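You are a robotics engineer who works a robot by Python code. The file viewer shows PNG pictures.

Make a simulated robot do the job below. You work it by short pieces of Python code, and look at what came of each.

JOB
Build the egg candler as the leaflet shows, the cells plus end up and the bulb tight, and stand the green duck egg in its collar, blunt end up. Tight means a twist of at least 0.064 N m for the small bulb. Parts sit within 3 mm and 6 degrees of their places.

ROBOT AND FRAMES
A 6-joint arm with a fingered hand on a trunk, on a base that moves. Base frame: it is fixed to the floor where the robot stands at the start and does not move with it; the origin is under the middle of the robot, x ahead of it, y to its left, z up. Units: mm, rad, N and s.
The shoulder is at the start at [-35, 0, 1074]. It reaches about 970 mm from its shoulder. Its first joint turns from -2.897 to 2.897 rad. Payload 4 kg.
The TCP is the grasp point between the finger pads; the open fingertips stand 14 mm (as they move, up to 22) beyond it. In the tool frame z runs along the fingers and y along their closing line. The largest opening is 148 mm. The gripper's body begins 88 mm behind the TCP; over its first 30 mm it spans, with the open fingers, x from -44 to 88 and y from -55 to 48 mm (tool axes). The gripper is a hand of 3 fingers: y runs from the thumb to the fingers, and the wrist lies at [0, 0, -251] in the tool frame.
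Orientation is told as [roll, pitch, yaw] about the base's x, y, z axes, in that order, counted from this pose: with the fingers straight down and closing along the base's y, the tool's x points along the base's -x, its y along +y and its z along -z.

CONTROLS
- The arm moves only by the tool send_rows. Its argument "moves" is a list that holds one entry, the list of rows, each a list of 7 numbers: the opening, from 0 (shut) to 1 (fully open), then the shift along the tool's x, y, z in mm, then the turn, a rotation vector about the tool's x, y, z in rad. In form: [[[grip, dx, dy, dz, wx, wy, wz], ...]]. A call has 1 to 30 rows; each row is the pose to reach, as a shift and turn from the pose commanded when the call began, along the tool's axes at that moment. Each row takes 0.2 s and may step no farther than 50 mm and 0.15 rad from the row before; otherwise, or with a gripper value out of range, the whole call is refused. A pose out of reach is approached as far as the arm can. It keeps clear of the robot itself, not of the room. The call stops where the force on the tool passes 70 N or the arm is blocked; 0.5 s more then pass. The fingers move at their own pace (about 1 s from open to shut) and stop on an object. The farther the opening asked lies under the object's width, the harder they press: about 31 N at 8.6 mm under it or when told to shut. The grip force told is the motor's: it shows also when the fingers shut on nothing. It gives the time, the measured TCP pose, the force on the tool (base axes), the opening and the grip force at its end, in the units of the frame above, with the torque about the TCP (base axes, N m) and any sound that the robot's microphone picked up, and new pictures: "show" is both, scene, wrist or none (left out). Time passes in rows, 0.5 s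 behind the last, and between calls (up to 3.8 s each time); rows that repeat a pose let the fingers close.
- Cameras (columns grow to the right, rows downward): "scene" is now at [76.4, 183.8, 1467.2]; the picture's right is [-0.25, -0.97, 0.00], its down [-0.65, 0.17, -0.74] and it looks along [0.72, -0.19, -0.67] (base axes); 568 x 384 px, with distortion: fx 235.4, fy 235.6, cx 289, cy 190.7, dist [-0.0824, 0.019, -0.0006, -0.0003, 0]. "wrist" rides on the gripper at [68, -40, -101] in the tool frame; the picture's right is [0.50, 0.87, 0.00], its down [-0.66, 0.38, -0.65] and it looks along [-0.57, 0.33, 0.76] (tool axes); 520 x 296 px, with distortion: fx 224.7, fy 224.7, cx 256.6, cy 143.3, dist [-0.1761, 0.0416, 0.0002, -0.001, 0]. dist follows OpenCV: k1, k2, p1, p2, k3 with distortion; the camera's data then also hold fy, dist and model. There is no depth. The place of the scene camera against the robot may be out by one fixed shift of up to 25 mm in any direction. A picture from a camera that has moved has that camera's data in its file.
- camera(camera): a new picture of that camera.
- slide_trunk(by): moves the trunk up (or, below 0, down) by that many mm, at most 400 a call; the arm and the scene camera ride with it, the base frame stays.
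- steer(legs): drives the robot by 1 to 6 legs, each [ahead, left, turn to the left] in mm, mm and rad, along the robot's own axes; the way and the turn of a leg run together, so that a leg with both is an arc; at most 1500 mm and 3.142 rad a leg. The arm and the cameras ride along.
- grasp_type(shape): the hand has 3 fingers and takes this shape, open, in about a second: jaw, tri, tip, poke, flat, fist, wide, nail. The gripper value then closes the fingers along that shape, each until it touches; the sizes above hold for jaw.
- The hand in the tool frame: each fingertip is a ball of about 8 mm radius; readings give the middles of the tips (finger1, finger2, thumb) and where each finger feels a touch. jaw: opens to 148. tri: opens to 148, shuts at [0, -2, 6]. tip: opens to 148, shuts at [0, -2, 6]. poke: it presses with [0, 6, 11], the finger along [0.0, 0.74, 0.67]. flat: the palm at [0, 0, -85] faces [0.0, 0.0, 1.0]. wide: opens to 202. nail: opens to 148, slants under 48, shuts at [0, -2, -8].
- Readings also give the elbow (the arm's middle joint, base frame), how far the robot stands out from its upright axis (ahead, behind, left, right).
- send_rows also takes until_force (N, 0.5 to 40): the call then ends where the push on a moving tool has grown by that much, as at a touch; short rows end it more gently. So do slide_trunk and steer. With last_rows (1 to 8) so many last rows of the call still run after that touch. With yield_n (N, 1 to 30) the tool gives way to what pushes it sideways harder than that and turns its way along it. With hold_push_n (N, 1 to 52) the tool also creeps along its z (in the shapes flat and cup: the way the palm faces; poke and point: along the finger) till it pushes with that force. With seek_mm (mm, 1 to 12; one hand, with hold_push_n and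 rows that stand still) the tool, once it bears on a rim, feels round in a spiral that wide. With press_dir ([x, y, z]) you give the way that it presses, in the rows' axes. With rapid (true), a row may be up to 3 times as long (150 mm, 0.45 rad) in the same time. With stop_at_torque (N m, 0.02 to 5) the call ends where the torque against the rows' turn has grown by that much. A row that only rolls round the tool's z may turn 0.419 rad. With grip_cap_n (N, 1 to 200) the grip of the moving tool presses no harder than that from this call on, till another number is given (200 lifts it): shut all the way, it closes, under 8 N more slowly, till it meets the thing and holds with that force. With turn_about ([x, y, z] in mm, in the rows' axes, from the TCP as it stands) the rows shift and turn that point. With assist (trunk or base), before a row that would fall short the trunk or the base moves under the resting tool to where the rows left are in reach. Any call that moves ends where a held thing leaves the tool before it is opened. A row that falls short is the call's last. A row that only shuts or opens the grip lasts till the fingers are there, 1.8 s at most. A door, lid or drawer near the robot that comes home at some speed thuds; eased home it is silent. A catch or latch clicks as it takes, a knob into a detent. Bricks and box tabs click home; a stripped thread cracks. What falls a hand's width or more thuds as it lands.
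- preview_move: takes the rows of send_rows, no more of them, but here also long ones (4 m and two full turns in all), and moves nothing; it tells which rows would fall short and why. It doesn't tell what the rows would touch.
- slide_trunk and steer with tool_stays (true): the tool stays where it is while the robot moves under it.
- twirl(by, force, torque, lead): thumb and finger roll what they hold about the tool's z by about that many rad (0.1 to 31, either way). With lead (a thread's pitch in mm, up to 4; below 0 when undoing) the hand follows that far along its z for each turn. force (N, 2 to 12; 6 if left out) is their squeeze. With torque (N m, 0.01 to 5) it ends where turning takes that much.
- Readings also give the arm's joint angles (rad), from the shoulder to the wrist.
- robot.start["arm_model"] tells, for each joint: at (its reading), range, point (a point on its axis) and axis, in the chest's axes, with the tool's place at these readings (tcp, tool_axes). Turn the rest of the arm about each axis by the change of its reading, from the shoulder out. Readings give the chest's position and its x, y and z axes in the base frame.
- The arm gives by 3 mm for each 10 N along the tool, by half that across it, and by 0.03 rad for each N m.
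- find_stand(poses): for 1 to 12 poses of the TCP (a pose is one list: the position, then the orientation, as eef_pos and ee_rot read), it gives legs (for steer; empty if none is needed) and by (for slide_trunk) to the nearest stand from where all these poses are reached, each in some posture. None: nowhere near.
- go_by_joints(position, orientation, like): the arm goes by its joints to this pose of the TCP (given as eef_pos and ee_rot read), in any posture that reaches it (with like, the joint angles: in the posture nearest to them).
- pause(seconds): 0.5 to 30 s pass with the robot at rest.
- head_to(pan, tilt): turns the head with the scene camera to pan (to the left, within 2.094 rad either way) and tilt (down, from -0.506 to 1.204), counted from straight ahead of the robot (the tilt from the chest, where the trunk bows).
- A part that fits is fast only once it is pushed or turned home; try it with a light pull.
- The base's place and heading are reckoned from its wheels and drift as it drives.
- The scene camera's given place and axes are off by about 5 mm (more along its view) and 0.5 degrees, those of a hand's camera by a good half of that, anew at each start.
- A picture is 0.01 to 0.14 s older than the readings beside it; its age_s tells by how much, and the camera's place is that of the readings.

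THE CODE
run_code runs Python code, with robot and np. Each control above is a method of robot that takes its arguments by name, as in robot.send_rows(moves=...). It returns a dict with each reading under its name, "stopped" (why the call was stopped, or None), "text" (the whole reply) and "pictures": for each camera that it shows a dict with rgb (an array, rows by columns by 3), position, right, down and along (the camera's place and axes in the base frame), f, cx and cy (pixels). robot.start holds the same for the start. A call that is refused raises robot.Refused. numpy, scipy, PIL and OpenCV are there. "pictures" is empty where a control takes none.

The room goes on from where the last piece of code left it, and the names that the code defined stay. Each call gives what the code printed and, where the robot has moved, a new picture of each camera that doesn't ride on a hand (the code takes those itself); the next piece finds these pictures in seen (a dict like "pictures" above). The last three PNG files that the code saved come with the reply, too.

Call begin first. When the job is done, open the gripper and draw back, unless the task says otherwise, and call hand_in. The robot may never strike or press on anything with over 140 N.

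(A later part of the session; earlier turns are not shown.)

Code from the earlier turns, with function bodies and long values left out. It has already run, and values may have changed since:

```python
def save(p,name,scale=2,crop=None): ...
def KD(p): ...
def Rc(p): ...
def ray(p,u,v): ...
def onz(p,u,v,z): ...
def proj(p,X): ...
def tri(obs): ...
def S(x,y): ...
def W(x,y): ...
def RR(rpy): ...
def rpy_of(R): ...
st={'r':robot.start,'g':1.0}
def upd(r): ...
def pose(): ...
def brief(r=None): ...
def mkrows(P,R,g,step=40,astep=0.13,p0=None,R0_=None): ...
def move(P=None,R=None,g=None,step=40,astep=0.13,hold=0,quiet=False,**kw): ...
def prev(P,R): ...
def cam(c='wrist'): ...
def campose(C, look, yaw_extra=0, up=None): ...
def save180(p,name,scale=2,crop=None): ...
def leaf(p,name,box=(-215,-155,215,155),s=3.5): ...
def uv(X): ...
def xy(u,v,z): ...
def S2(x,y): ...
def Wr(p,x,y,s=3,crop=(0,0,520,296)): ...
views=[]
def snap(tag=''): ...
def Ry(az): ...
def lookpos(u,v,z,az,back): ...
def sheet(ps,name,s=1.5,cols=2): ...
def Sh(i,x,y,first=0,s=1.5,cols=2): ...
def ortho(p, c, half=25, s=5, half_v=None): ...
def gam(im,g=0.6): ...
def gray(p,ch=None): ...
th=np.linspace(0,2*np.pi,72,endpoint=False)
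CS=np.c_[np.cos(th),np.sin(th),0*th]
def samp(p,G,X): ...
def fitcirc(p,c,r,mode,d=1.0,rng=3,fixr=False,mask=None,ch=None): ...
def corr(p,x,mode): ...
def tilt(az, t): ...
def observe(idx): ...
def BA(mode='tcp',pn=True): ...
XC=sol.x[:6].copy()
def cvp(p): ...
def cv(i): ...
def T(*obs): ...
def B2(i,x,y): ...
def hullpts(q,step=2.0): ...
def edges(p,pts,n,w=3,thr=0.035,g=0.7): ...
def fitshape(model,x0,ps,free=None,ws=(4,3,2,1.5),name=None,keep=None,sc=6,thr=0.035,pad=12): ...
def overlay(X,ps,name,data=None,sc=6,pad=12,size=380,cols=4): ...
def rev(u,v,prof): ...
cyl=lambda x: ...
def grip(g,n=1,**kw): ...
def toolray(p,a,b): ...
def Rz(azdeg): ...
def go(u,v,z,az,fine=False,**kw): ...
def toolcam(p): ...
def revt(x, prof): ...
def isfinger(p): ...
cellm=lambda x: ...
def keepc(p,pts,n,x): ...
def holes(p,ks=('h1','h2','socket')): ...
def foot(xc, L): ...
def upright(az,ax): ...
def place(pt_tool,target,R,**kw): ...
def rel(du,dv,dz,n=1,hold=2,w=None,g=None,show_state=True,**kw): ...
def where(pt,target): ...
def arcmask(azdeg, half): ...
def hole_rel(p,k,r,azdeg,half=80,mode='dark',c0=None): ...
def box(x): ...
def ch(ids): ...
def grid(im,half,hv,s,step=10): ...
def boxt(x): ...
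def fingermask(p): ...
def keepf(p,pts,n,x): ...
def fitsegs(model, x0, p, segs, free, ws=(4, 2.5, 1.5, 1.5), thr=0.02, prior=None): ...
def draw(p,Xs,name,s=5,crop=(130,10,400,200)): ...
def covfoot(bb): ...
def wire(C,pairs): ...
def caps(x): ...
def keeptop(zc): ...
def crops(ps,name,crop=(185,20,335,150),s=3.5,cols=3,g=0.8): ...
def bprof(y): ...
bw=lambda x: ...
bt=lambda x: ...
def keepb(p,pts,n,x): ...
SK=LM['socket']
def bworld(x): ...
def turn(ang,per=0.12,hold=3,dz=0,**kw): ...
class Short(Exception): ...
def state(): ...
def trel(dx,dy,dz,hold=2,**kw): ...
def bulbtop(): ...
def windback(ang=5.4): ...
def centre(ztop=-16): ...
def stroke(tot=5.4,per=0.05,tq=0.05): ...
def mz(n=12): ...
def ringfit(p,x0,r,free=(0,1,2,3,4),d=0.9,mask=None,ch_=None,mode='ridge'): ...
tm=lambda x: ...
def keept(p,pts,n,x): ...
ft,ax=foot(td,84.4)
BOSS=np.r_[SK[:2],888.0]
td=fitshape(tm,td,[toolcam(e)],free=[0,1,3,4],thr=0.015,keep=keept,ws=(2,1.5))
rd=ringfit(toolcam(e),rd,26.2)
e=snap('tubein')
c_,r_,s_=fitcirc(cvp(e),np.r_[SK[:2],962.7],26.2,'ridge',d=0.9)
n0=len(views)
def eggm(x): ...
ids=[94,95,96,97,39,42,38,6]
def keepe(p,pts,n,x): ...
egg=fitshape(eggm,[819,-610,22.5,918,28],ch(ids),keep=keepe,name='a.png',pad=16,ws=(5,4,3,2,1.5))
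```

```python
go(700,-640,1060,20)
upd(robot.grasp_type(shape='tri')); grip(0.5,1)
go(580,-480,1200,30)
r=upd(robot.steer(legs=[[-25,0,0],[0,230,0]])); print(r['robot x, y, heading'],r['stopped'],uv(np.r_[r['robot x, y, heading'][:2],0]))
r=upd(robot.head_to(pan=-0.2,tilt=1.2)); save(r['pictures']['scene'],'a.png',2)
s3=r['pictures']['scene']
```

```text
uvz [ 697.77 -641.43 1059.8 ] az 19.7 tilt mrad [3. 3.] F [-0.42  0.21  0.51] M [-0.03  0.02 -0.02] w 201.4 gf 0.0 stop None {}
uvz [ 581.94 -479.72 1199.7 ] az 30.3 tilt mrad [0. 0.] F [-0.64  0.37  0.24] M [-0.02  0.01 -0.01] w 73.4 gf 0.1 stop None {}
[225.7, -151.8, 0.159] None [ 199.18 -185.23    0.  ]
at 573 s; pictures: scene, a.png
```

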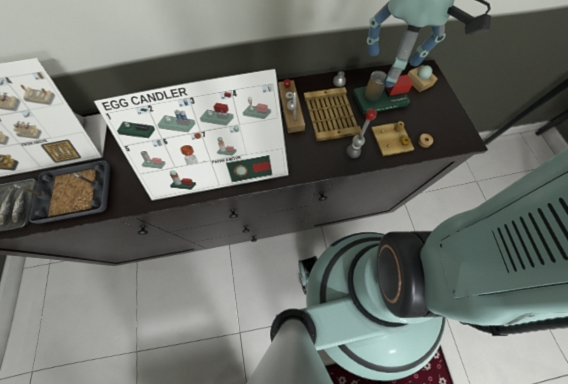

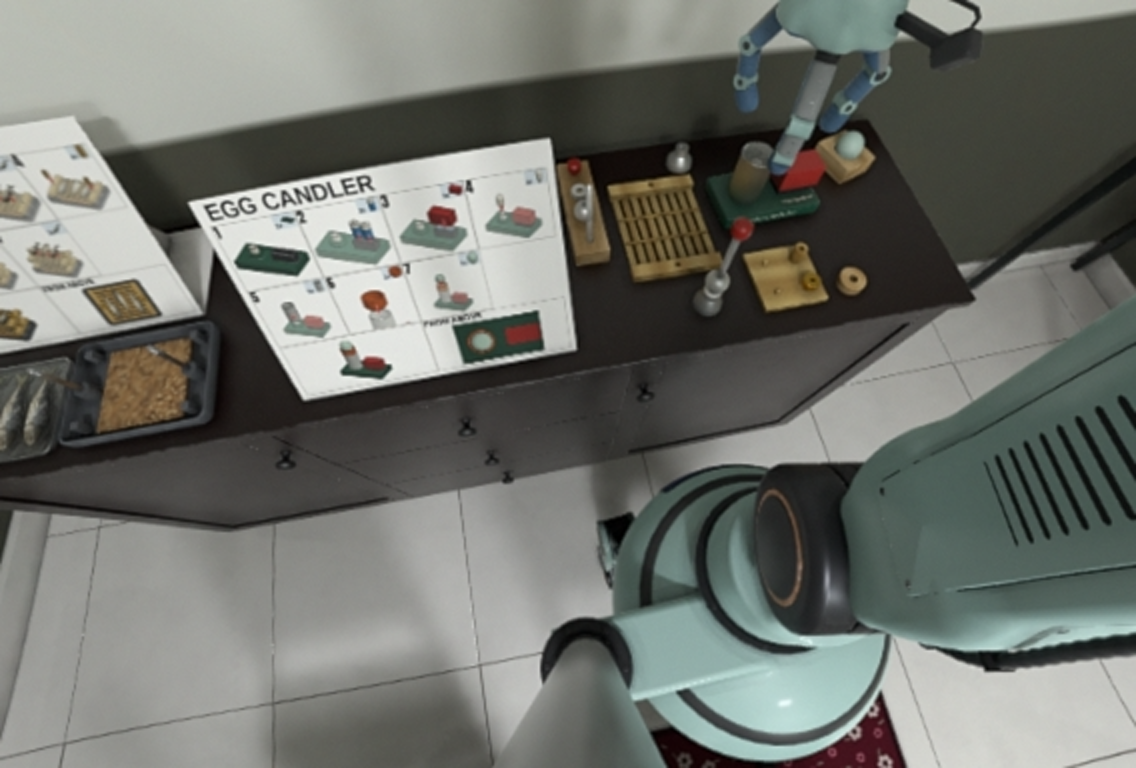

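```python
r=upd(robot.steer(legs=[[35,0,0]])); print(r['robot x, y, heading'],r['stopped'],uv(np.r_[r['robot x, y, heading'][:2],0]))
def clear():
    P,Rn=pose(); Wp=P+Rn@[0,0,-251]; E=np.array(st['r']['elbow']); t=np.linspace(0,1,50)[:,None]; L=Wp+t*(E-Wp)
    edge=np.array([xy(676,v_,1117) for v_ in np.arange(-37,386,5)])
    print('forearm line to leaflet top',np.linalg.norm(L[:,None]-edge[None],axis=2).min().round(0),'elbow',uv(E),'wrist',uv(Wp))
go(760,-200,1180,60); clear()
go(805,-60,1150,100); clear(); e1=snap('col')
go(805,-30,1040,110,step=20); clear(); e2=snap('col')
sheet([e1,e2],'a.png',2,1)
```

```text
[249.5, -146.2, 0.165] stopped in leg 1: the robot was blocked (base on something outside, ahead, 0.07 m up); the commanded pose is now the measured one [ 223.57 -183.42    0.  ]
uvz [ 757.9 -200.3 1179.9] az 60.0 tilt mrad [1. 1.] F [0.98 0.2  0.38] M [ 0.    0.   -0.01] w 73.4 gf 0.1 stop None {'stops so far': 1}
forearm line to leaflet top 361.0 elbow [ 415.19 -188.15 1478.  ] wrist [ 757.69 -200.43 1430.9 ]
uvz [ 805.1   -60.16 1149.3 ] az 99.8 tilt mrad [-6. -5.] F [ 0.22  0.13 -0.11] M [ 0.    0.01 -0.04] w 73.4 gf 0.1 stop None {'stops so far': 1}
forearm line to leaflet top 296.0 elbow [ 466.6  -130.08 1426.8 ] wrist [ 806.65  -58.85 1400.29]
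uvz [ 805.38  -29.63 1040.1 ] az 110.1 tilt mrad [2. 9.] F [ 0.39  0.34 -0.42] M [-0.02 -0.01 -0.02] w 73.4 gf 0.1 stop None {'stops so far': 1}
forearm line to leaflet top 208.0 elbow [ 484.88 -115.05 1405.  ] wrist [ 804.99  -31.85 1291.09]
at 581 s; pictures: scene, a.png
```

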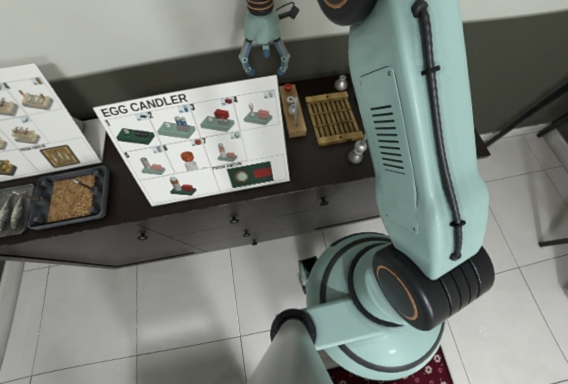

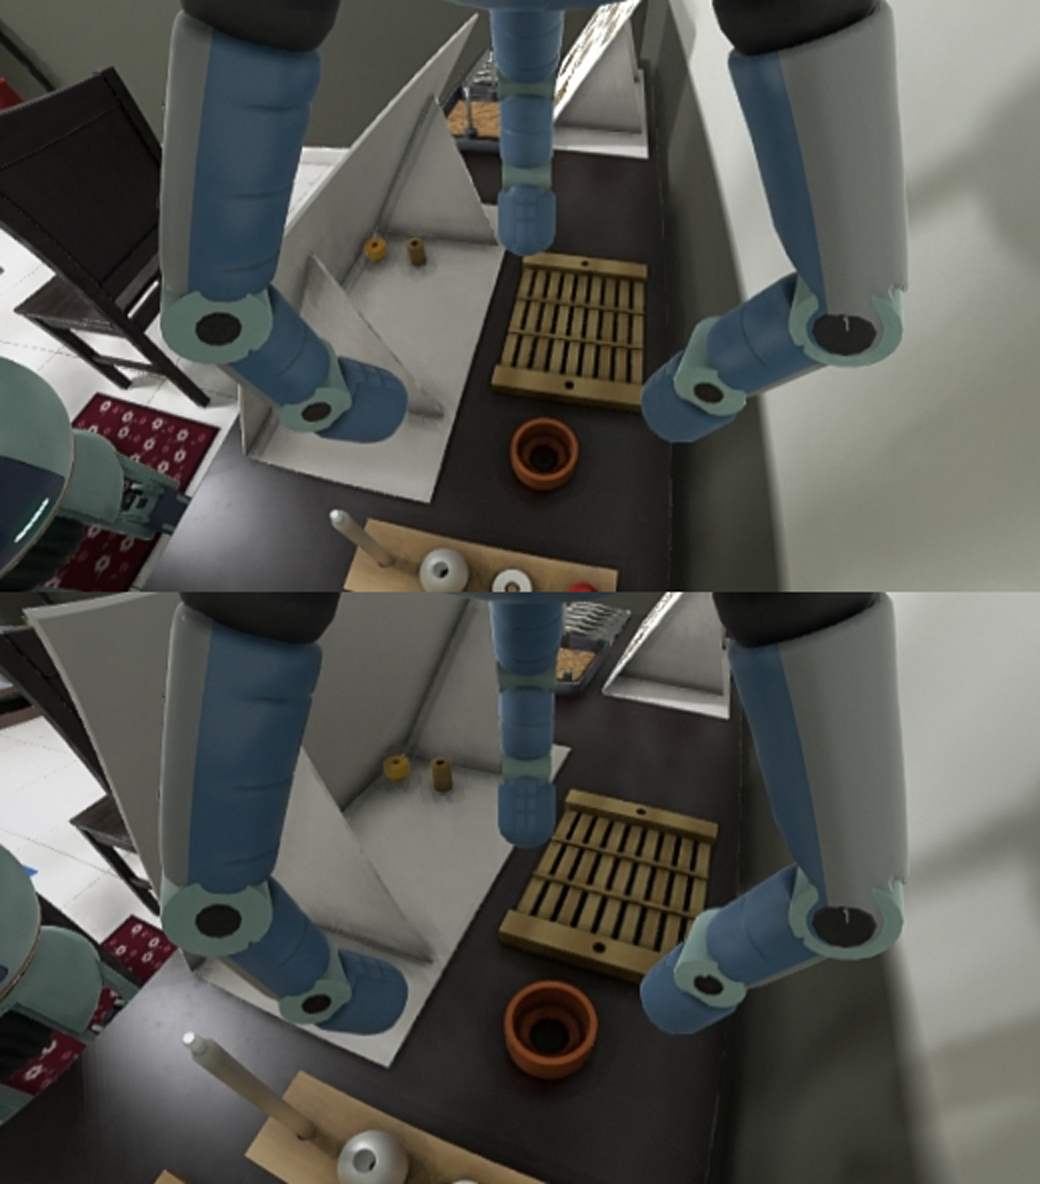

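```python
r=upd(robot.steer(legs=[[-12,0,0]])); print(r['robot x, y, heading'],r['stopped'],uv(np.r_[r['robot x, y, heading'][:2],0]))
n0=len(views); print(n0)
go(805,-10,990,110,step=20); clear(); snap('col')
go(815,0,960,70,step=20); clear(); snap('col')
go(806,15,940,105,step=20,until_force=2.5); clear(); snap('col')
colm=lambda x: rev(x[0],x[1],[(x[2],x[3]),(x[2],x[4])])
col=fitshape(colm,[806.8,17,27.3,862,882],ch(range(n0,n0+3)),ws=(8,6,4,3,2,1.5),name='a.png')
sheet(views[n0:],'b.png')
```

```text
[234.6, -147.3, 0.169] None [ 208.68 -182.18    0.  ]
100
uvz [805.18 -10.46 988.4 ] az 110.1 tilt mrad [-3. -0.] F [ 0.09  0.51 -0.6 ] M [ 0.    0.02 -0.01] w 73.4 gf 0.0 stop None {'stops so far': 1}
forearm line to leaflet top 164.0 elbow [ 496.37 -102.59 1372.9 ] wrist [ 805.96  -10.34 1239.4 ]
uvz [815.28  -1.63 960.5 ] az 69.8 tilt mrad [ 2. -6.] F [ 0.31 -0.15 -0.14] M [0.02 0.03 0.  ] w 73.4 gf 0.0 stop None {'stops so far': 1}
forearm line to leaflet top 144.0 elbow [ 509.6   -93.86 1350.8 ] wrist [ 814.7    -0.15 1211.49]
uvz [806.18  15.71 940.2 ] az 104.9 tilt mrad [-6.  6.] F [ 0.25 -0.32  0.08] M [ 0.02 -0.04  0.  ] w 73.4 gf 0.1 stop None {'stops so far': 1}
forearm line to leaflet top 127.0 elbow [ 511.77  -87.82 1345.6 ] wrist [ 807.62   14.28 1191.19]
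fit [808.32  17.    26.09 854.02 885.86] med res 0.43 239
at 587 s; pictures: scene, a.png, b.png
```

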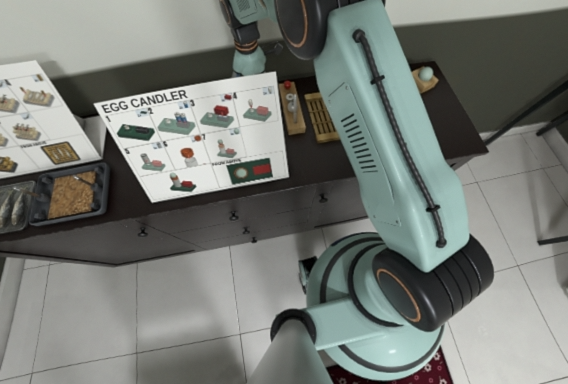

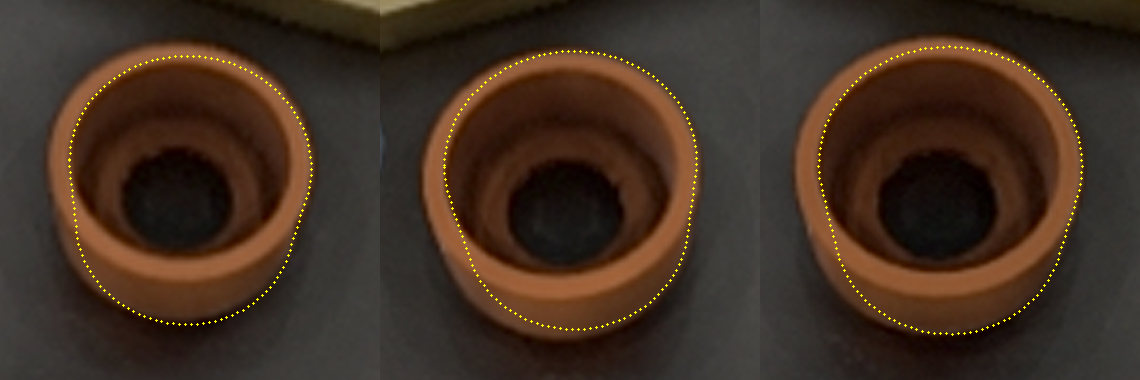

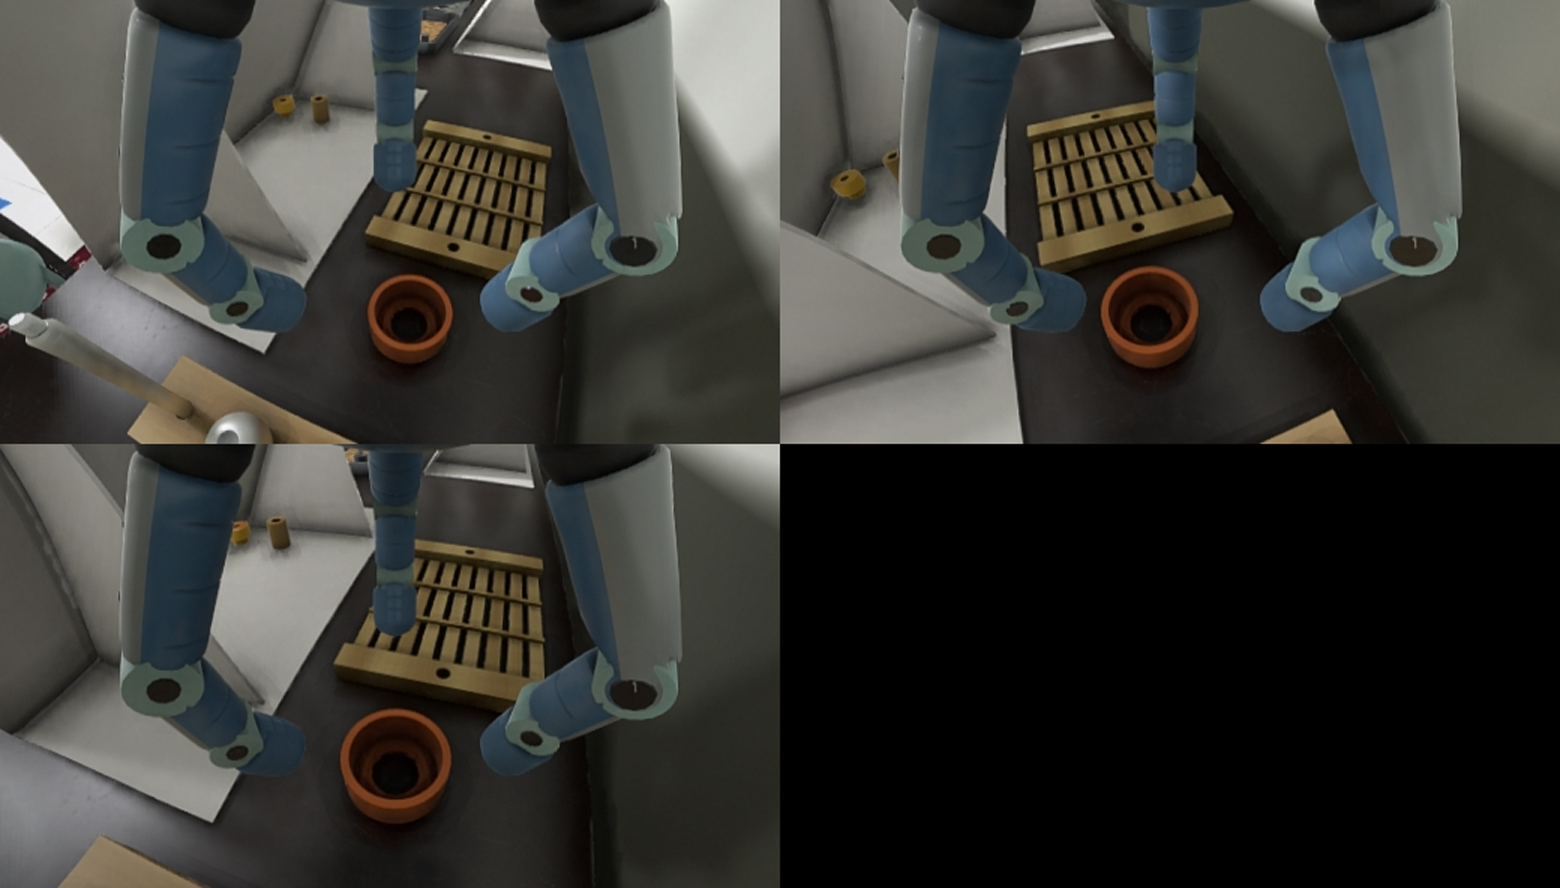

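```python
col=fitshape(colm,[805.7,16.7,28.7,856,886],ch(range(n0,n0+3)),ws=(2,2,1.5),name='a.png')
for i in range(n0,n0+3):
    c_,r_,s_=fitcirc(cv(i),xy(col[0],col[1],col[4]),24.3,'dark',d=0.8,rng=1); print(uv(c_),r_,s_)
print('rack',T(Sh(100,366,231,100),Sh(101,1039,264,100),Sh(102,335,665,100)),T(Sh(100,453,246,100),Sh(101,1138,227,100),Sh(102,443,673,100)))
print('rack edge',uv(onz(cv(102),*Sh(102,480,696,100)[1:],866)),uv(onz(cv(102),*Sh(102,400,681,100)[1:],866)))
```

```text
fit [805.86  16.98  28.65 859.5  884.27] med res 0.24 312
[805.86  17.73 884.27] 23.989101129444748 0.3025925552858648
[805.9   16.23 884.27] 23.985542877303192 0.30914698446511474
[805.88  16.84 884.27] 24.143968139907606 0.32933695083330733
rack (array([740.15,  91.2 , 857.14]), [1.3, 0.3, 1.2]) (array([819.66,  91.97, 869.21]), [1.1, 1.0, 0.1])
rack edge [846.82  81.07 866.  ] [792.57  80.03 866.  ]
at 587 s; pictures: a.png
```

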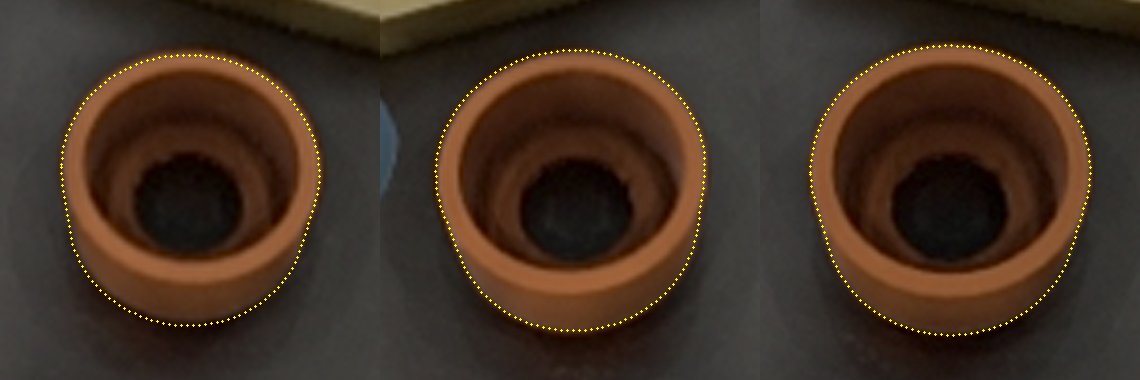

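```python
go(805.9,16.9,905,105,step=10,until_force=2.5); clear()
go(805.9,16.9,880,105,step=6,until_force=2.5,fine=True); clear()
a=snap('col'); zg=uv(a['tcp'])[2]
ca=fitshape(tm,[0,0,zg-884.3,0,0,28.6,24.8],[toolcam(a)],free=[0,1,2,6],ws=(3,2,1.5),name='b.png')
ra=ringfit(toolcam(a),ca[:5],24.1,mode='dark',d=0.7)
r=grip(0,3,grip_cap_n=4); r=grip(0,3,grip_cap_n=10); state()
rel(0,0,15,n=4); go(805,10,1060,105,step=20); clear()
d=snap('colheld'); rd=ringfit(toolcam(d),ra,24.1,mode='dark',d=0.7)
crops([a,d],'a.png',crop=(170,10,350,180),s=4)
```

```text
uvz [805.48  17.03 904.7 ] az 105.1 tilt mrad [1. 3.] F [-0.23  0.23  0.41] M [0.02 0.03 0.  ] w 73.4 gf 0.1 stop None {'stops so far': 1}
forearm line to leaflet top 99.0 elbow [ 516.83  -83.97 1326.7 ] wrist [ 805.29   16.31 1155.7 ]
uvz [807.26  16.14 881.  ] az 105.2 tilt mrad [10.  0.] F [-0.22  0.09 -0.26] M [-0.   -0.02 -0.02] w 73.4 gf 0.1 stop None {'stops so far': 1}
forearm line to leaflet top 83.0 elbow [ 526.51  -79.12 1314.5 ] wrist [ 804.64   16.06 1131.99]
fit [ 0.76  0.92 -3.03  0.    0.   28.6  24.88] med res 0.09 156
ring [ 1.05  0.67 -3.22] [2.02 1.89] 0.32
uvz [807.26  16.14 880.9 ] az 105.2 tilt mrad [10.  0.] F [-0.18  0.07 -0.33] M [-0.03  0.02 -0.03] w 50.9 gf 9.8 stop None {'touch': [[24.9, 13.9, 6.4], [-23.7, 13.4, 6.3], [0.3, -27.7, 6.0]], 'stops so far': 1}
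uvz [807.1   16.37 895.3 ] az 105.2 tilt mrad [10.  0.] F [-0.12 -0.4   0.02] M [-0.02  0.03  0.01] w 50.9 gf 10.0 stop None {'touch': [[25.4, 14.1, 6.1], [-23.6, 13.0, 6.0], [0.2, -26.7, 6.4]], 'stops so far': 1}
uvz [ 805.19   10.7  1060.6 ] az 104.7 tilt mrad [-8. -3.] F [-0.18 -0.1  -0.19] M [-0.01  0.01 -0.02] w 50.9 gf 9.5 stop None {'touch': [[23.7, 14.7, 6.8], [-24.0, 13.0, 5.7], [-0.1, -26.8, 5.5]], 'stops so far': 1}
forearm line to leaflet top 218.0 elbow [ 483.3   -94.96 1382.8 ] wrist [ 807.21   11.45 1311.59]
ring [ 0.62  0.41 -3.77] [-4.14 29.75] 0.22
at 598 s; pictures: scene, b.png, a.png
```

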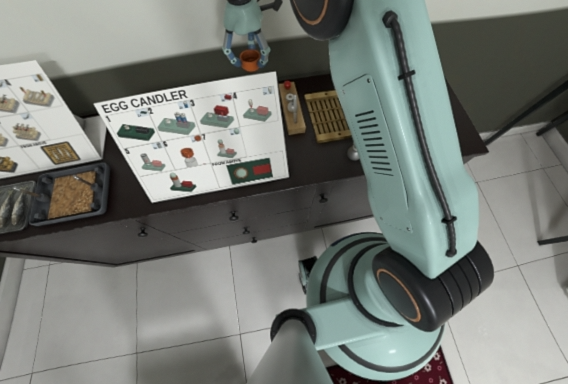

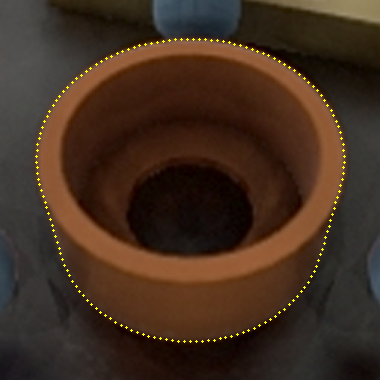

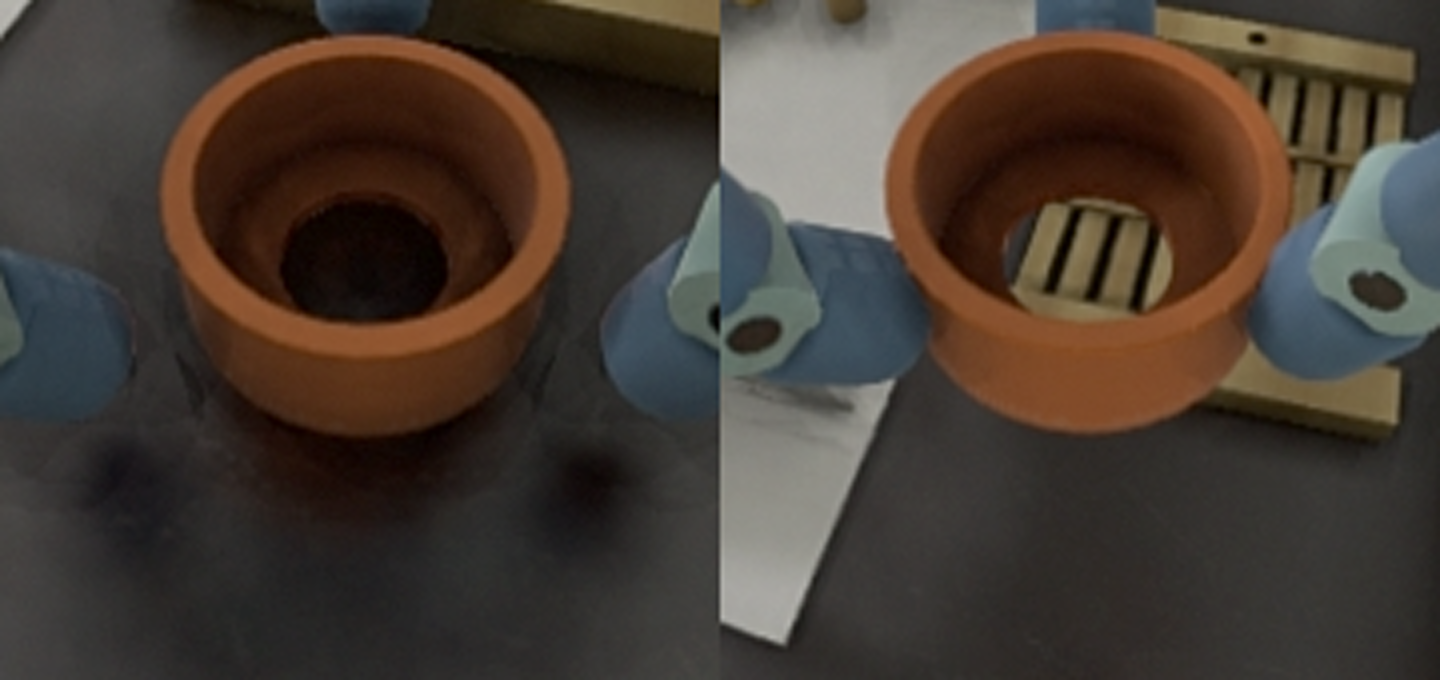

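```python
go(790,-200,1080,60)
TT=np.r_[SK[:2],962.7]
n0=len(views); cs_=[]
for u,v,z,az in [(775,-375,1060,20),(785,-383,1025,0),(753.5,-410,1025,-90)]:
    go(u,v,z,az); e=snap('colheld')
    c_,r_,s_=fitcirc(cvp(e),TT,26.2,'ridge',d=0.9,rng=6,fixr=True,mask=arcmask(az,100)); print('   ',uv(c_),r_,s_); cs_.append(c_)
sheet(views[n0:],'a.png')
```

```text
uvz [ 790.17 -199.84 1079.6 ] az 60.1 tilt mrad [-0.  2.] F [ 0.18 -0.08  0.02] M [-0.01  0.02 -0.01] w 51.8 gf 10.3 stop None {'touch': [[25.7, 14.9, 7.0], [-24.4, 14.1, 6.2], [-0.7, -26.8, 5.2]], 'stops so far': 1}
uvz [ 774.98 -374.42 1058.8 ] az 19.9 tilt mrad [8. 1.] F [ 0.36 -0.48 -0.22] M [-0.03 -0.02  0.02] w 51.1 gf 10.2 stop None {'touch': [[23.7, 14.0, 6.1], [-23.6, 12.7, 6.6], [-0.7, -27.1, 4.5]], 'stops so far': 1}
    [ 754.32 -383.2   962.7 ] 26.2 0.5840428559029244
uvz [ 786.2  -383.48 1024.6 ] az -0.1 tilt mrad [-2.  2.] F [ 0.49  0.09 -0.53] M [-0.   -0.03 -0.03] w 51.1 gf 9.6 stop None {'touch': [[24.2, 14.0, 5.8], [-23.8, 13.8, 6.0], [1.1, -27.0, 4.5]], 'stops so far': 1}
    [ 754.69 -382.86  962.7 ] 26.2 0.5693609466071049
uvz [ 751.2  -409.53 1024.6 ] az -89.8 tilt mrad [-5.  1.] F [ 0.21  0.1  -0.13] M [-0.04 -0.    0.01] w 51.1 gf 10.3 stop None {'touch': [[23.4, 15.1, 6.6], [-24.1, 12.9, 5.8], [0.6, -27.2, 4.3]], 'stops so far': 1}
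    [ 754.56 -382.9   962.7 ] 26.2 0.5687767218244822
at 606 s; pictures: scene, a.png
```

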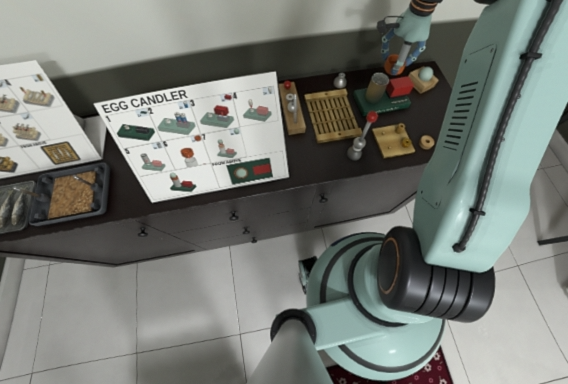

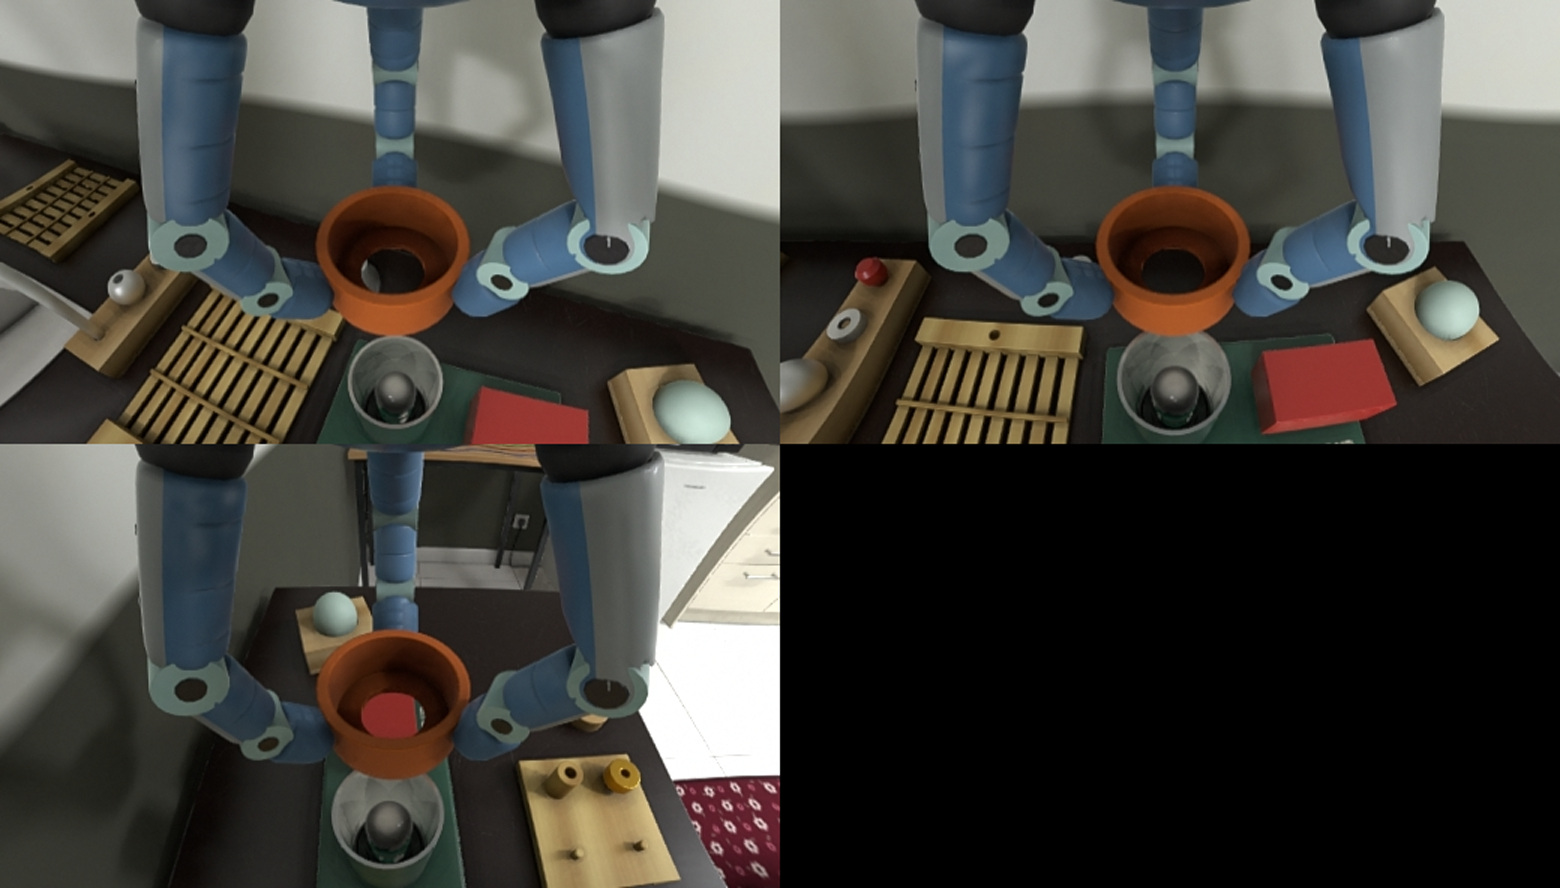

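```python
TT=np.mean(cs_,0); print(uv(TT))
go(754.5,-383,1020,0)
e=snap('colheld')
def keepk(p,pts,n,x):
    t=proj(p,[x[:3]])[0]; dy=t[1]-pts[:,1]; return (dy<14)|(dy>42)
for q in (views[-4],views[-3],e):
    cd=fitshape(tm,np.r_[rd[:3],0,0.02,28.6,24.88],[toolcam(q)],free=[0,1,2,3,4],ws=(2,1.5),keep=keepk,name='b.png'); print(cd[3:5]*1000,foot(cd,32.5)[0])
    rr=ringfit(toolcam(q),cd[:5],24.1,mode='dark',d=0.7); print(foot(rr,32.5)[0])
```

```text
[ 754.52 -382.99  962.7 ]
uvz [ 756.09 -382.46 1020.7 ] az -0.2 tilt mrad [-0. -4.] F [-0.25  0.07 -0.06] M [ 0.01 -0.   -0.04] w 51.1 gf 9.8 stop None {'touch': [[24.8, 14.0, 5.8], [-23.8, 13.2, 5.0], [0.4, -27.5, 5.2]], 'stops so far': 1}
fit [ 0.31  0.87 -3.65  0.   -0.01 28.6  24.88] med res 0.08 129
[ 2.64 -7.38] [ 0.4   0.63 28.84]
ring [ 0.9   0.31 -4.11] [1.14 2.99] 0.25
[ 0.93  0.41 28.39]
fit [ 0.13  0.7  -3.69  0.01 -0.   28.6  24.88] med res 0.08 132
[ 8.99 -2.03] [ 0.43  0.64 28.81]
ring [ 0.91  0.18 -4.22] [4.21 2.46] 0.25
[ 1.05  0.26 28.28]
fit [ 0.04  0.61 -3.83  0.02  0.   28.6  24.88] med res 0.07 126
[18.87  0.25] [ 0.65  0.61 28.66]
ring [ 0.92  0.16 -3.89] [-9.49 12.73] 0.2
[ 0.61  0.58 28.6 ]
at 609 s; pictures: scene, b.png
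```

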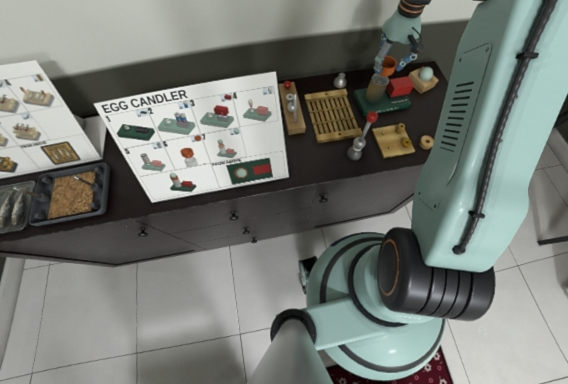

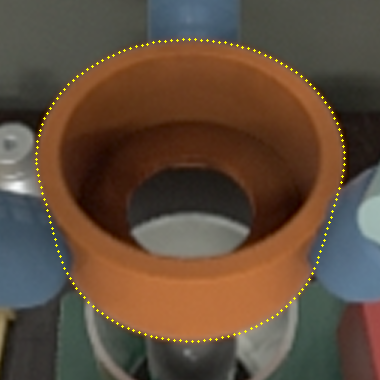

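```python
ft=np.array([0.65,0.5,28.6])
er=where(ft,TT); rel(-er[0],-er[1],-er[2]+9,n=5,until_force=2)
e=snap('colheld'); c_,r_,s_=fitcirc(corr(e,XC,'tcp'),TT,26.2,'ridge',d=0.9,rng=2,fixr=True,mask=arcmask(0,55)); print('seen',uv(c_-TT),s_); er=where(ft,c_); er2=where(ft,TT)
er=(er+er2)/2; rel(-er[0],-er[1],-er[2]+3,n=4,until_force=2); er=where(ft,TT)
e2=snap('colheld')
r=rel(-er[0]*.6,-er[1]*.6,-14,n=14,until_force=2.5); er=where(ft,TT)
e3=snap('colheld'); crops([e,e2,e3],'a.png',crop=(170,0,350,180),s=2.8)
```

```text
err [ 1.25  1.16 29.4 ]
uvz [ 753.46 -384.37 1001.  ] az -0.3 tilt mrad [ 1. -6.] F [ 0.13 -0.19 -0.74] M [ 0.02 -0.01 -0.02] w 50.9 gf 9.5 stop None {'touch': [[24.9, 13.8, 5.7], [-24.1, 12.8, 6.4], [-0.6, -26.8, 5.2]], 'stops so far': 1}
seen [-0.51  1.23  0.  ] 0.2452840921965839
   err [-0.84 -2.04  9.7 ]
   err [-1.35 -0.81  9.7 ]
uvz [ 757.11 -382.42  993.3 ] az -0.3 tilt mrad [ 1. -6.] F [ 0.2  -0.11 -0.27] M [0.02 0.01 0.01] w 50.9 gf 9.3 stop None {'touch': [[25.2, 13.8, 5.7], [-24.6, 13.4, 6.2], [0.1, -27.0, 4.3]], 'stops so far': 1}
   err [2.3  1.15 2.  ]
uvz [ 755.03 -383.41  982.  ] az -0.3 tilt mrad [ 0. -7.] F [-0.31 -0.05  1.1 ] M [0.01 0.02 0.  ] w 50.9 gf 10.0 stop stopped in row 15: the force on the tool changed by as much as was asked; the commanded pose now lies on the row's line, as far along as the tool got {'touch': [[23.9, 14.2, 6.5], [-24.9, 12.9, 5.5], [-0.6, -27.6, 4.6]], 'stops so far': 1, 'stopped in row 15': "the force on the tool changed by as much as was asked; the commanded pose now lies on the row's line, as far along as the tool got"}
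   err [ 0.21  0.13 -9.3 ]
at 615 s; pictures: scene, a.png
```

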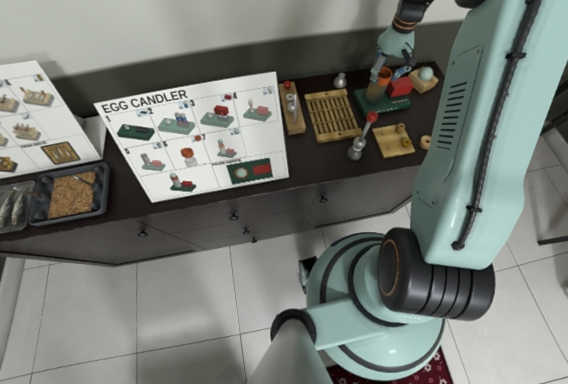

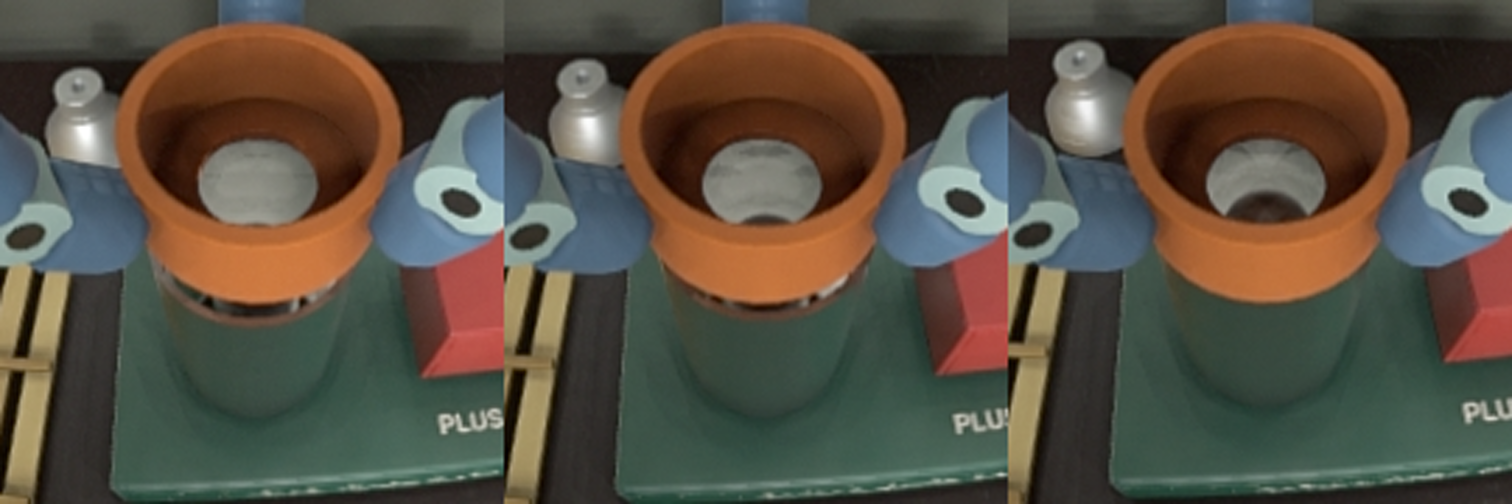

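```python
r=rel(0,0,-3.5,n=7,until_force=6); where(ft,TT)
rel(0,0,1.5,n=2)
grip(0.5,3); state()
rel(0,0,45,n=4); e=snap('colin'); c_,r_,s_=fitcirc(cvp(e),np.r_[TT[:2],987],24.1,'dark',d=0.7); print(uv(c_),r_,s_)
go(740,-380,1130,0); go(620,-300,1200,0)
r=upd(robot.steer(legs=[[-8,-260,0]])); print(r['robot x, y, heading'],r['stopped'],uv(np.r_[r['robot x, y, heading'][:2],0]))
r=upd(robot.head_to(pan=-0.3,tilt=0.9))
for n,p in dict(egg=(815,-610,900),eggup=(815,-610,1080),top=(754,-383,1090)).items(): prev(xy(*p),Rz(30))
```

```text
uvz [ 754.93 -383.39  981.9 ] az -0.3 tilt mrad [ 0. -7.] F [0.04 0.9  0.6 ] M [-0.01 -0.01 -0.02] w 50.9 gf 9.8 stop stopped in row 7: the force on the tool changed by as much as was asked; the commanded pose now lies on the row's line, as far along as the tool got {'touch': [[24.2, 13.6, 5.4], [-24.0, 13.4, 6.0], [0.3, -26.6, 5.3]], 'stops so far': 1, 'stopped in row 7': "the force on the tool changed by as much as was asked; the commanded pose now lies on the row's line, as far along as the tool got"}
   err [ 0.11  0.15 -9.4 ]
uvz [ 755.03 -382.8   984.  ] az -0.3 tilt mrad [ 1. -6.] F [ 0.44 -0.04 -0.76] M [ 0.    0.03 -0.05] w 50.9 gf 9.7 stop None {'touch': [[24.0, 13.8, 5.7], [-24.5, 12.5, 5.9], [-0.9, -26.3, 5.0]], 'stops so far': 1}
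uvz [ 755.11 -382.91  984.1 ] az -0.3 tilt mrad [ 1. -6.] F [-0.09 -0.08  0.13] M [0.02 0.03 0.03] w 73.5 gf 0.1 stop None {'stops so far': 1}
uvz [ 754.22 -382.77 1028.2 ] az -0.3 tilt mrad [ 1. -6.] F [-0.14  0.29  0.31] M [-0.02  0.04  0.01] w 73.5 gf 0.1 stop None {'stops so far': 1}
[ 754.42 -381.8   987.  ] 24.11072051925361 0.2839703267494402
uvz [ 741.49 -381.97 1129.5 ] az 0.1 tilt mrad [0. 4.] F [-0.03  0.31  0.59] M [-0.   -0.03 -0.03] w 73.6 gf 0.1 stop None {'stops so far': 1}
uvz [ 620.8  -298.87 1199.4 ] az -0.3 tilt mrad [-4. -7.] F [-0.44  0.12  0.1 ] M [0.   0.02 0.  ] w 73.6 gf 0.2 stop None {'stops so far': 1}
[271.2, -403.3, 0.165] None [ 204.79 -440.76    0.  ]
every row is in reach
fingertips at the last pose, as now bent (base frame): [[859.0, -459.0, 894.0], [936.0, -447.0, 894.0], [908.0, -519.0, 894.0]]
every row is in reach
fingertips at the last pose, as now bent (base frame): [[859.0, -459.0, 1074.0], [936.0, -447.0, 1074.0], [908.0, -519.0, 1074.0]]
every row is in reach
fingertips at the last pose, as now bent (base frame): [[763.0, -244.0, 1084.0], [840.0, -232.0, 1084.0], [812.0, -305.0, 1084.0]]
at 628 s; pictures: scene
```

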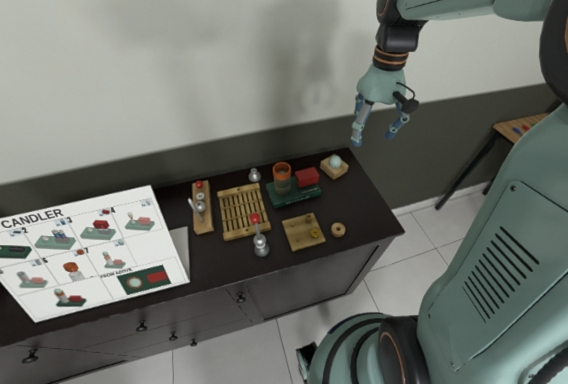

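```python
n0=len(views); print(n0)
for u,v,z,az in [(740,-390,1060,0),(754,-400,1050,90),(754,-370,1050,-10),(754,-370,1050,-90)]:
    go(u,v,z,az); snap('colin')
def colw(x): return np.vstack([xy(x[0]+x[3]*d_,x[1]+x[4]*d_,x[2]-d_)+(CS+np.c_[0*th,0*th,CS@xy(x[3],x[4],0)])*28.6 for d_ in (0,24.88)])
cw=fitshape(colw,[754.3,-382.5,987.3,0,0],ch(range(n0,n0+4)),ws=(4,3,2,1.5),name='a.png'); print(cw[3:]*1000)
for i in range(n0,n0+4):
    c_,r_,s_=fitcirc(cv(i),xy(*cw[:3]),24.1,'dark',d=0.7,rng=1); print(uv(c_),r_,s_)
go(790,-560,1050,-30); go(805,-605,975,20); e1=snap('egg')
go(815,-610,950,60); e2=snap('egg')
egg2=fitshape(eggm,egg,[cvp(e1),cvp(e2)],free=[0,1,3],keep=keepe,name='b.png',pad=16,ws=(5,4,3,2,1.5))
```

```text
113
uvz [ 740.   -388.82 1059.5 ] az 0.2 tilt mrad [0. 0.] F [ 0.24  0.54 -0.14] M [-0.03  0.   -0.03] w 73.6 gf 0.0 stop None {'stops so far': 1}
uvz [ 754.89 -400.9  1049.6 ] az 89.6 tilt mrad [0. 0.] F [ 0.04 -0.11 -0.01] M [-0.   -0.01  0.01] w 73.6 gf 0.0 stop None {'stops so far': 1}
uvz [ 752.8  -369.99 1050.8 ] az -9.9 tilt mrad [4. 0.] F [-0.25 -0.18 -0.01] M [-0.02 -0.02  0.01] w 73.6 gf 0.1 stop None {'stops so far': 1}
uvz [ 755.64 -370.64 1051.  ] az -89.9 tilt mrad [-5. -5.] F [-0.03  0.31 -0.45] M [-0.05 -0.01  0.01] w 73.6 gf 0.1 stop None {'stops so far': 1}
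fit [ 754.31 -382.18  986.88    0.02   -0.02] med res 0.25 432
[ 23.09 -21.92]
[ 753.96 -382.22  986.88] 23.95218807591583 0.2745810635392244
[ 754.18 -382.91  986.88] 24.074133682528387 0.29562038887695313
[ 754.68 -382.41  986.88] 24.15679616564566 0.2889946765137121
[ 755.36 -383.04  986.88] 24.13385487597622 0.2824065833402771
uvz [ 790.17 -559.87 1047.6 ] az -30.1 tilt mrad [1. 6.] F [ 0.09 -0.22  0.17] M [0.02 0.01 0.02] w 73.6 gf 0.1 stop None {'stops so far': 1}
uvz [ 803.9  -604.88  975.9 ] az 19.9 tilt mrad [0. 2.] F [ 0.14 -0.17  0.18] M [-0.02  0.03 -0.04] w 73.6 gf 0.0 stop None {'stops so far': 1}
uvz [ 814.85 -609.85  949.2 ] az 60.3 tilt mrad [ 2. -6.] F [ 0.11 -0.55  0.34] M [ 0.01  0.03 -0.02] w 73.6 gf 0.1 stop None {'stops so far': 1}
fit [ 815.19 -609.84   23.61  922.22   28.64] med res 0.19 115
at 646 s; pictures: scene, a.png, b.png
```

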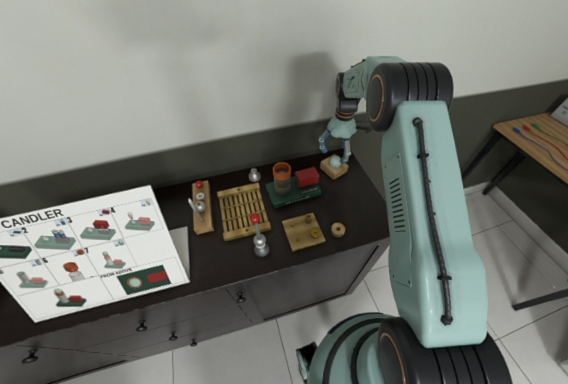

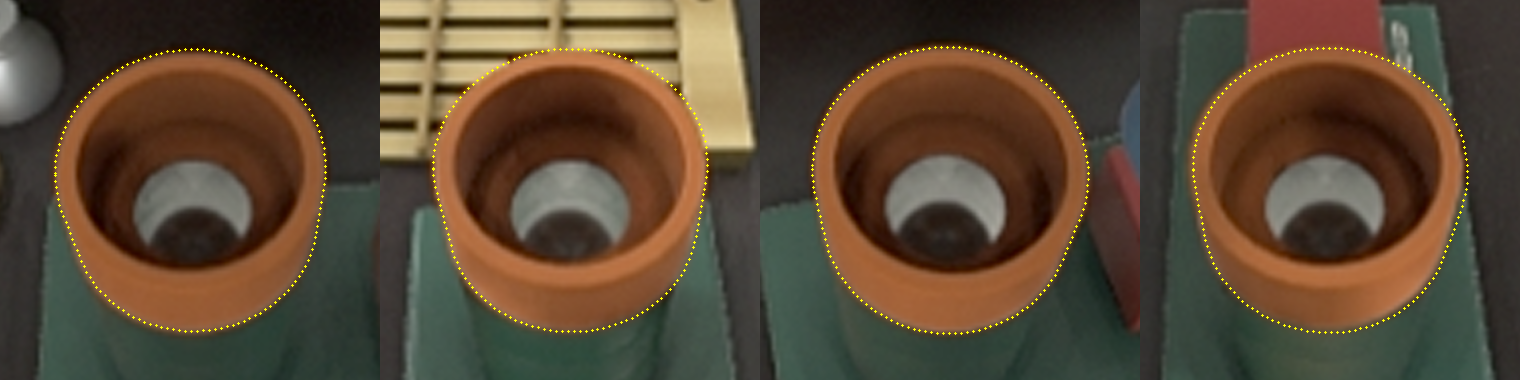

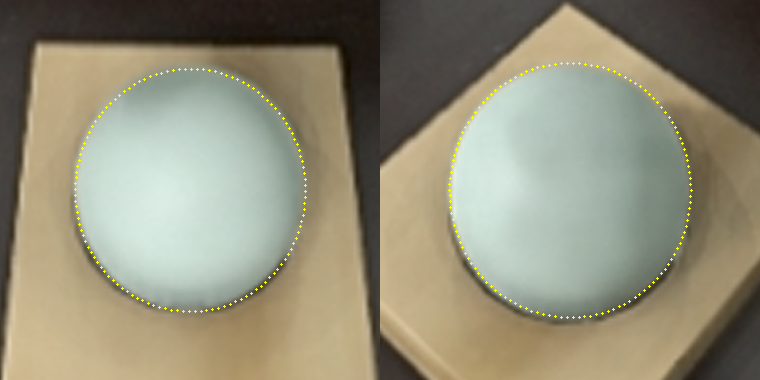

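```python
grip(0.42,2)
go(815.3,-609.8,915,60,step=8,until_force=2)
go(815.3,-609.8,901.5,60,step=3,until_force=2,fine=True)
a=snap('egg'); zg=uv(a['tcp'])[2]
r=grip(0,3,grip_cap_n=3); state(); r=grip(0,3,grip_cap_n=6); state()
b=snap('eggheld')
rel(0,0,6,n=4); rel(0,0,12,n=4,until_force=3)
c=snap('eggheld'); crops([a,b,c],'a.png',crop=(170,10,350,190),s=2.8)
```

```text
uvz [ 815.35 -610.54  915.4 ] az 59.7 tilt mrad [3. 1.] F [ 0.02 -0.15 -0.09] M [ 0.01 -0.   -0.01] w 62.4 gf 0.1 stop None {'stops so far': 1}
uvz [ 815.05 -609.88  902.  ] az 60.1 tilt mrad [ 4. -6.] F [-0.15  0.59  0.28] M [ 0.03 -0.    0.03] w 62.4 gf 0.1 stop None {'stops so far': 1}
uvz [ 814.94 -609.96  901.7 ] az 60.1 tilt mrad [ 4. -6.] F [-0.15 -0.27  0.27] M [0.04 0.03 0.  ] w 43.0 gf 3.2 stop None {'touch': [[19.1, 12.2, 7.0], [-20.1, 12.6, 6.3], [-0.1, -22.0, 6.4]], 'stops so far': 1}
uvz [ 815.33 -609.42  899.8 ] az 60.0 tilt mrad [ 1. -6.] F [0.29 0.   0.29] M [0.03 0.05 0.  ] w 43.9 gf 6.1 stop None {'touch': [[18.6, 12.1, 7.2], [-20.8, 12.8, 7.5], [0.2, -22.0, 6.3]], 'stops so far': 1}
uvz [ 815.22 -610.11  907.  ] az 60.0 tilt mrad [ 1. -6.] F [ 0.08  0.02 -0.76] M [0. 0. 0.] w 43.9 gf 6.5 stop None {'touch': [[19.3, 12.2, 7.0], [-20.8, 13.4, 7.2], [0.2, -22.0, 5.3]], 'stops so far': 1}
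uvz [ 814.8  -609.54  918.9 ] az 60.0 tilt mrad [ 1. -6.] F [-0.02 -0.32 -0.88] M [-0.02 -0.04  0.01] w 43.9 gf 6.4 stop None {'touch': [[19.7, 12.1, 6.5], [-21.4, 12.4, 7.0], [-0.2, -22.2, 5.6]], 'stops so far': 1}
at 657 s; pictures: scene, a.png
```

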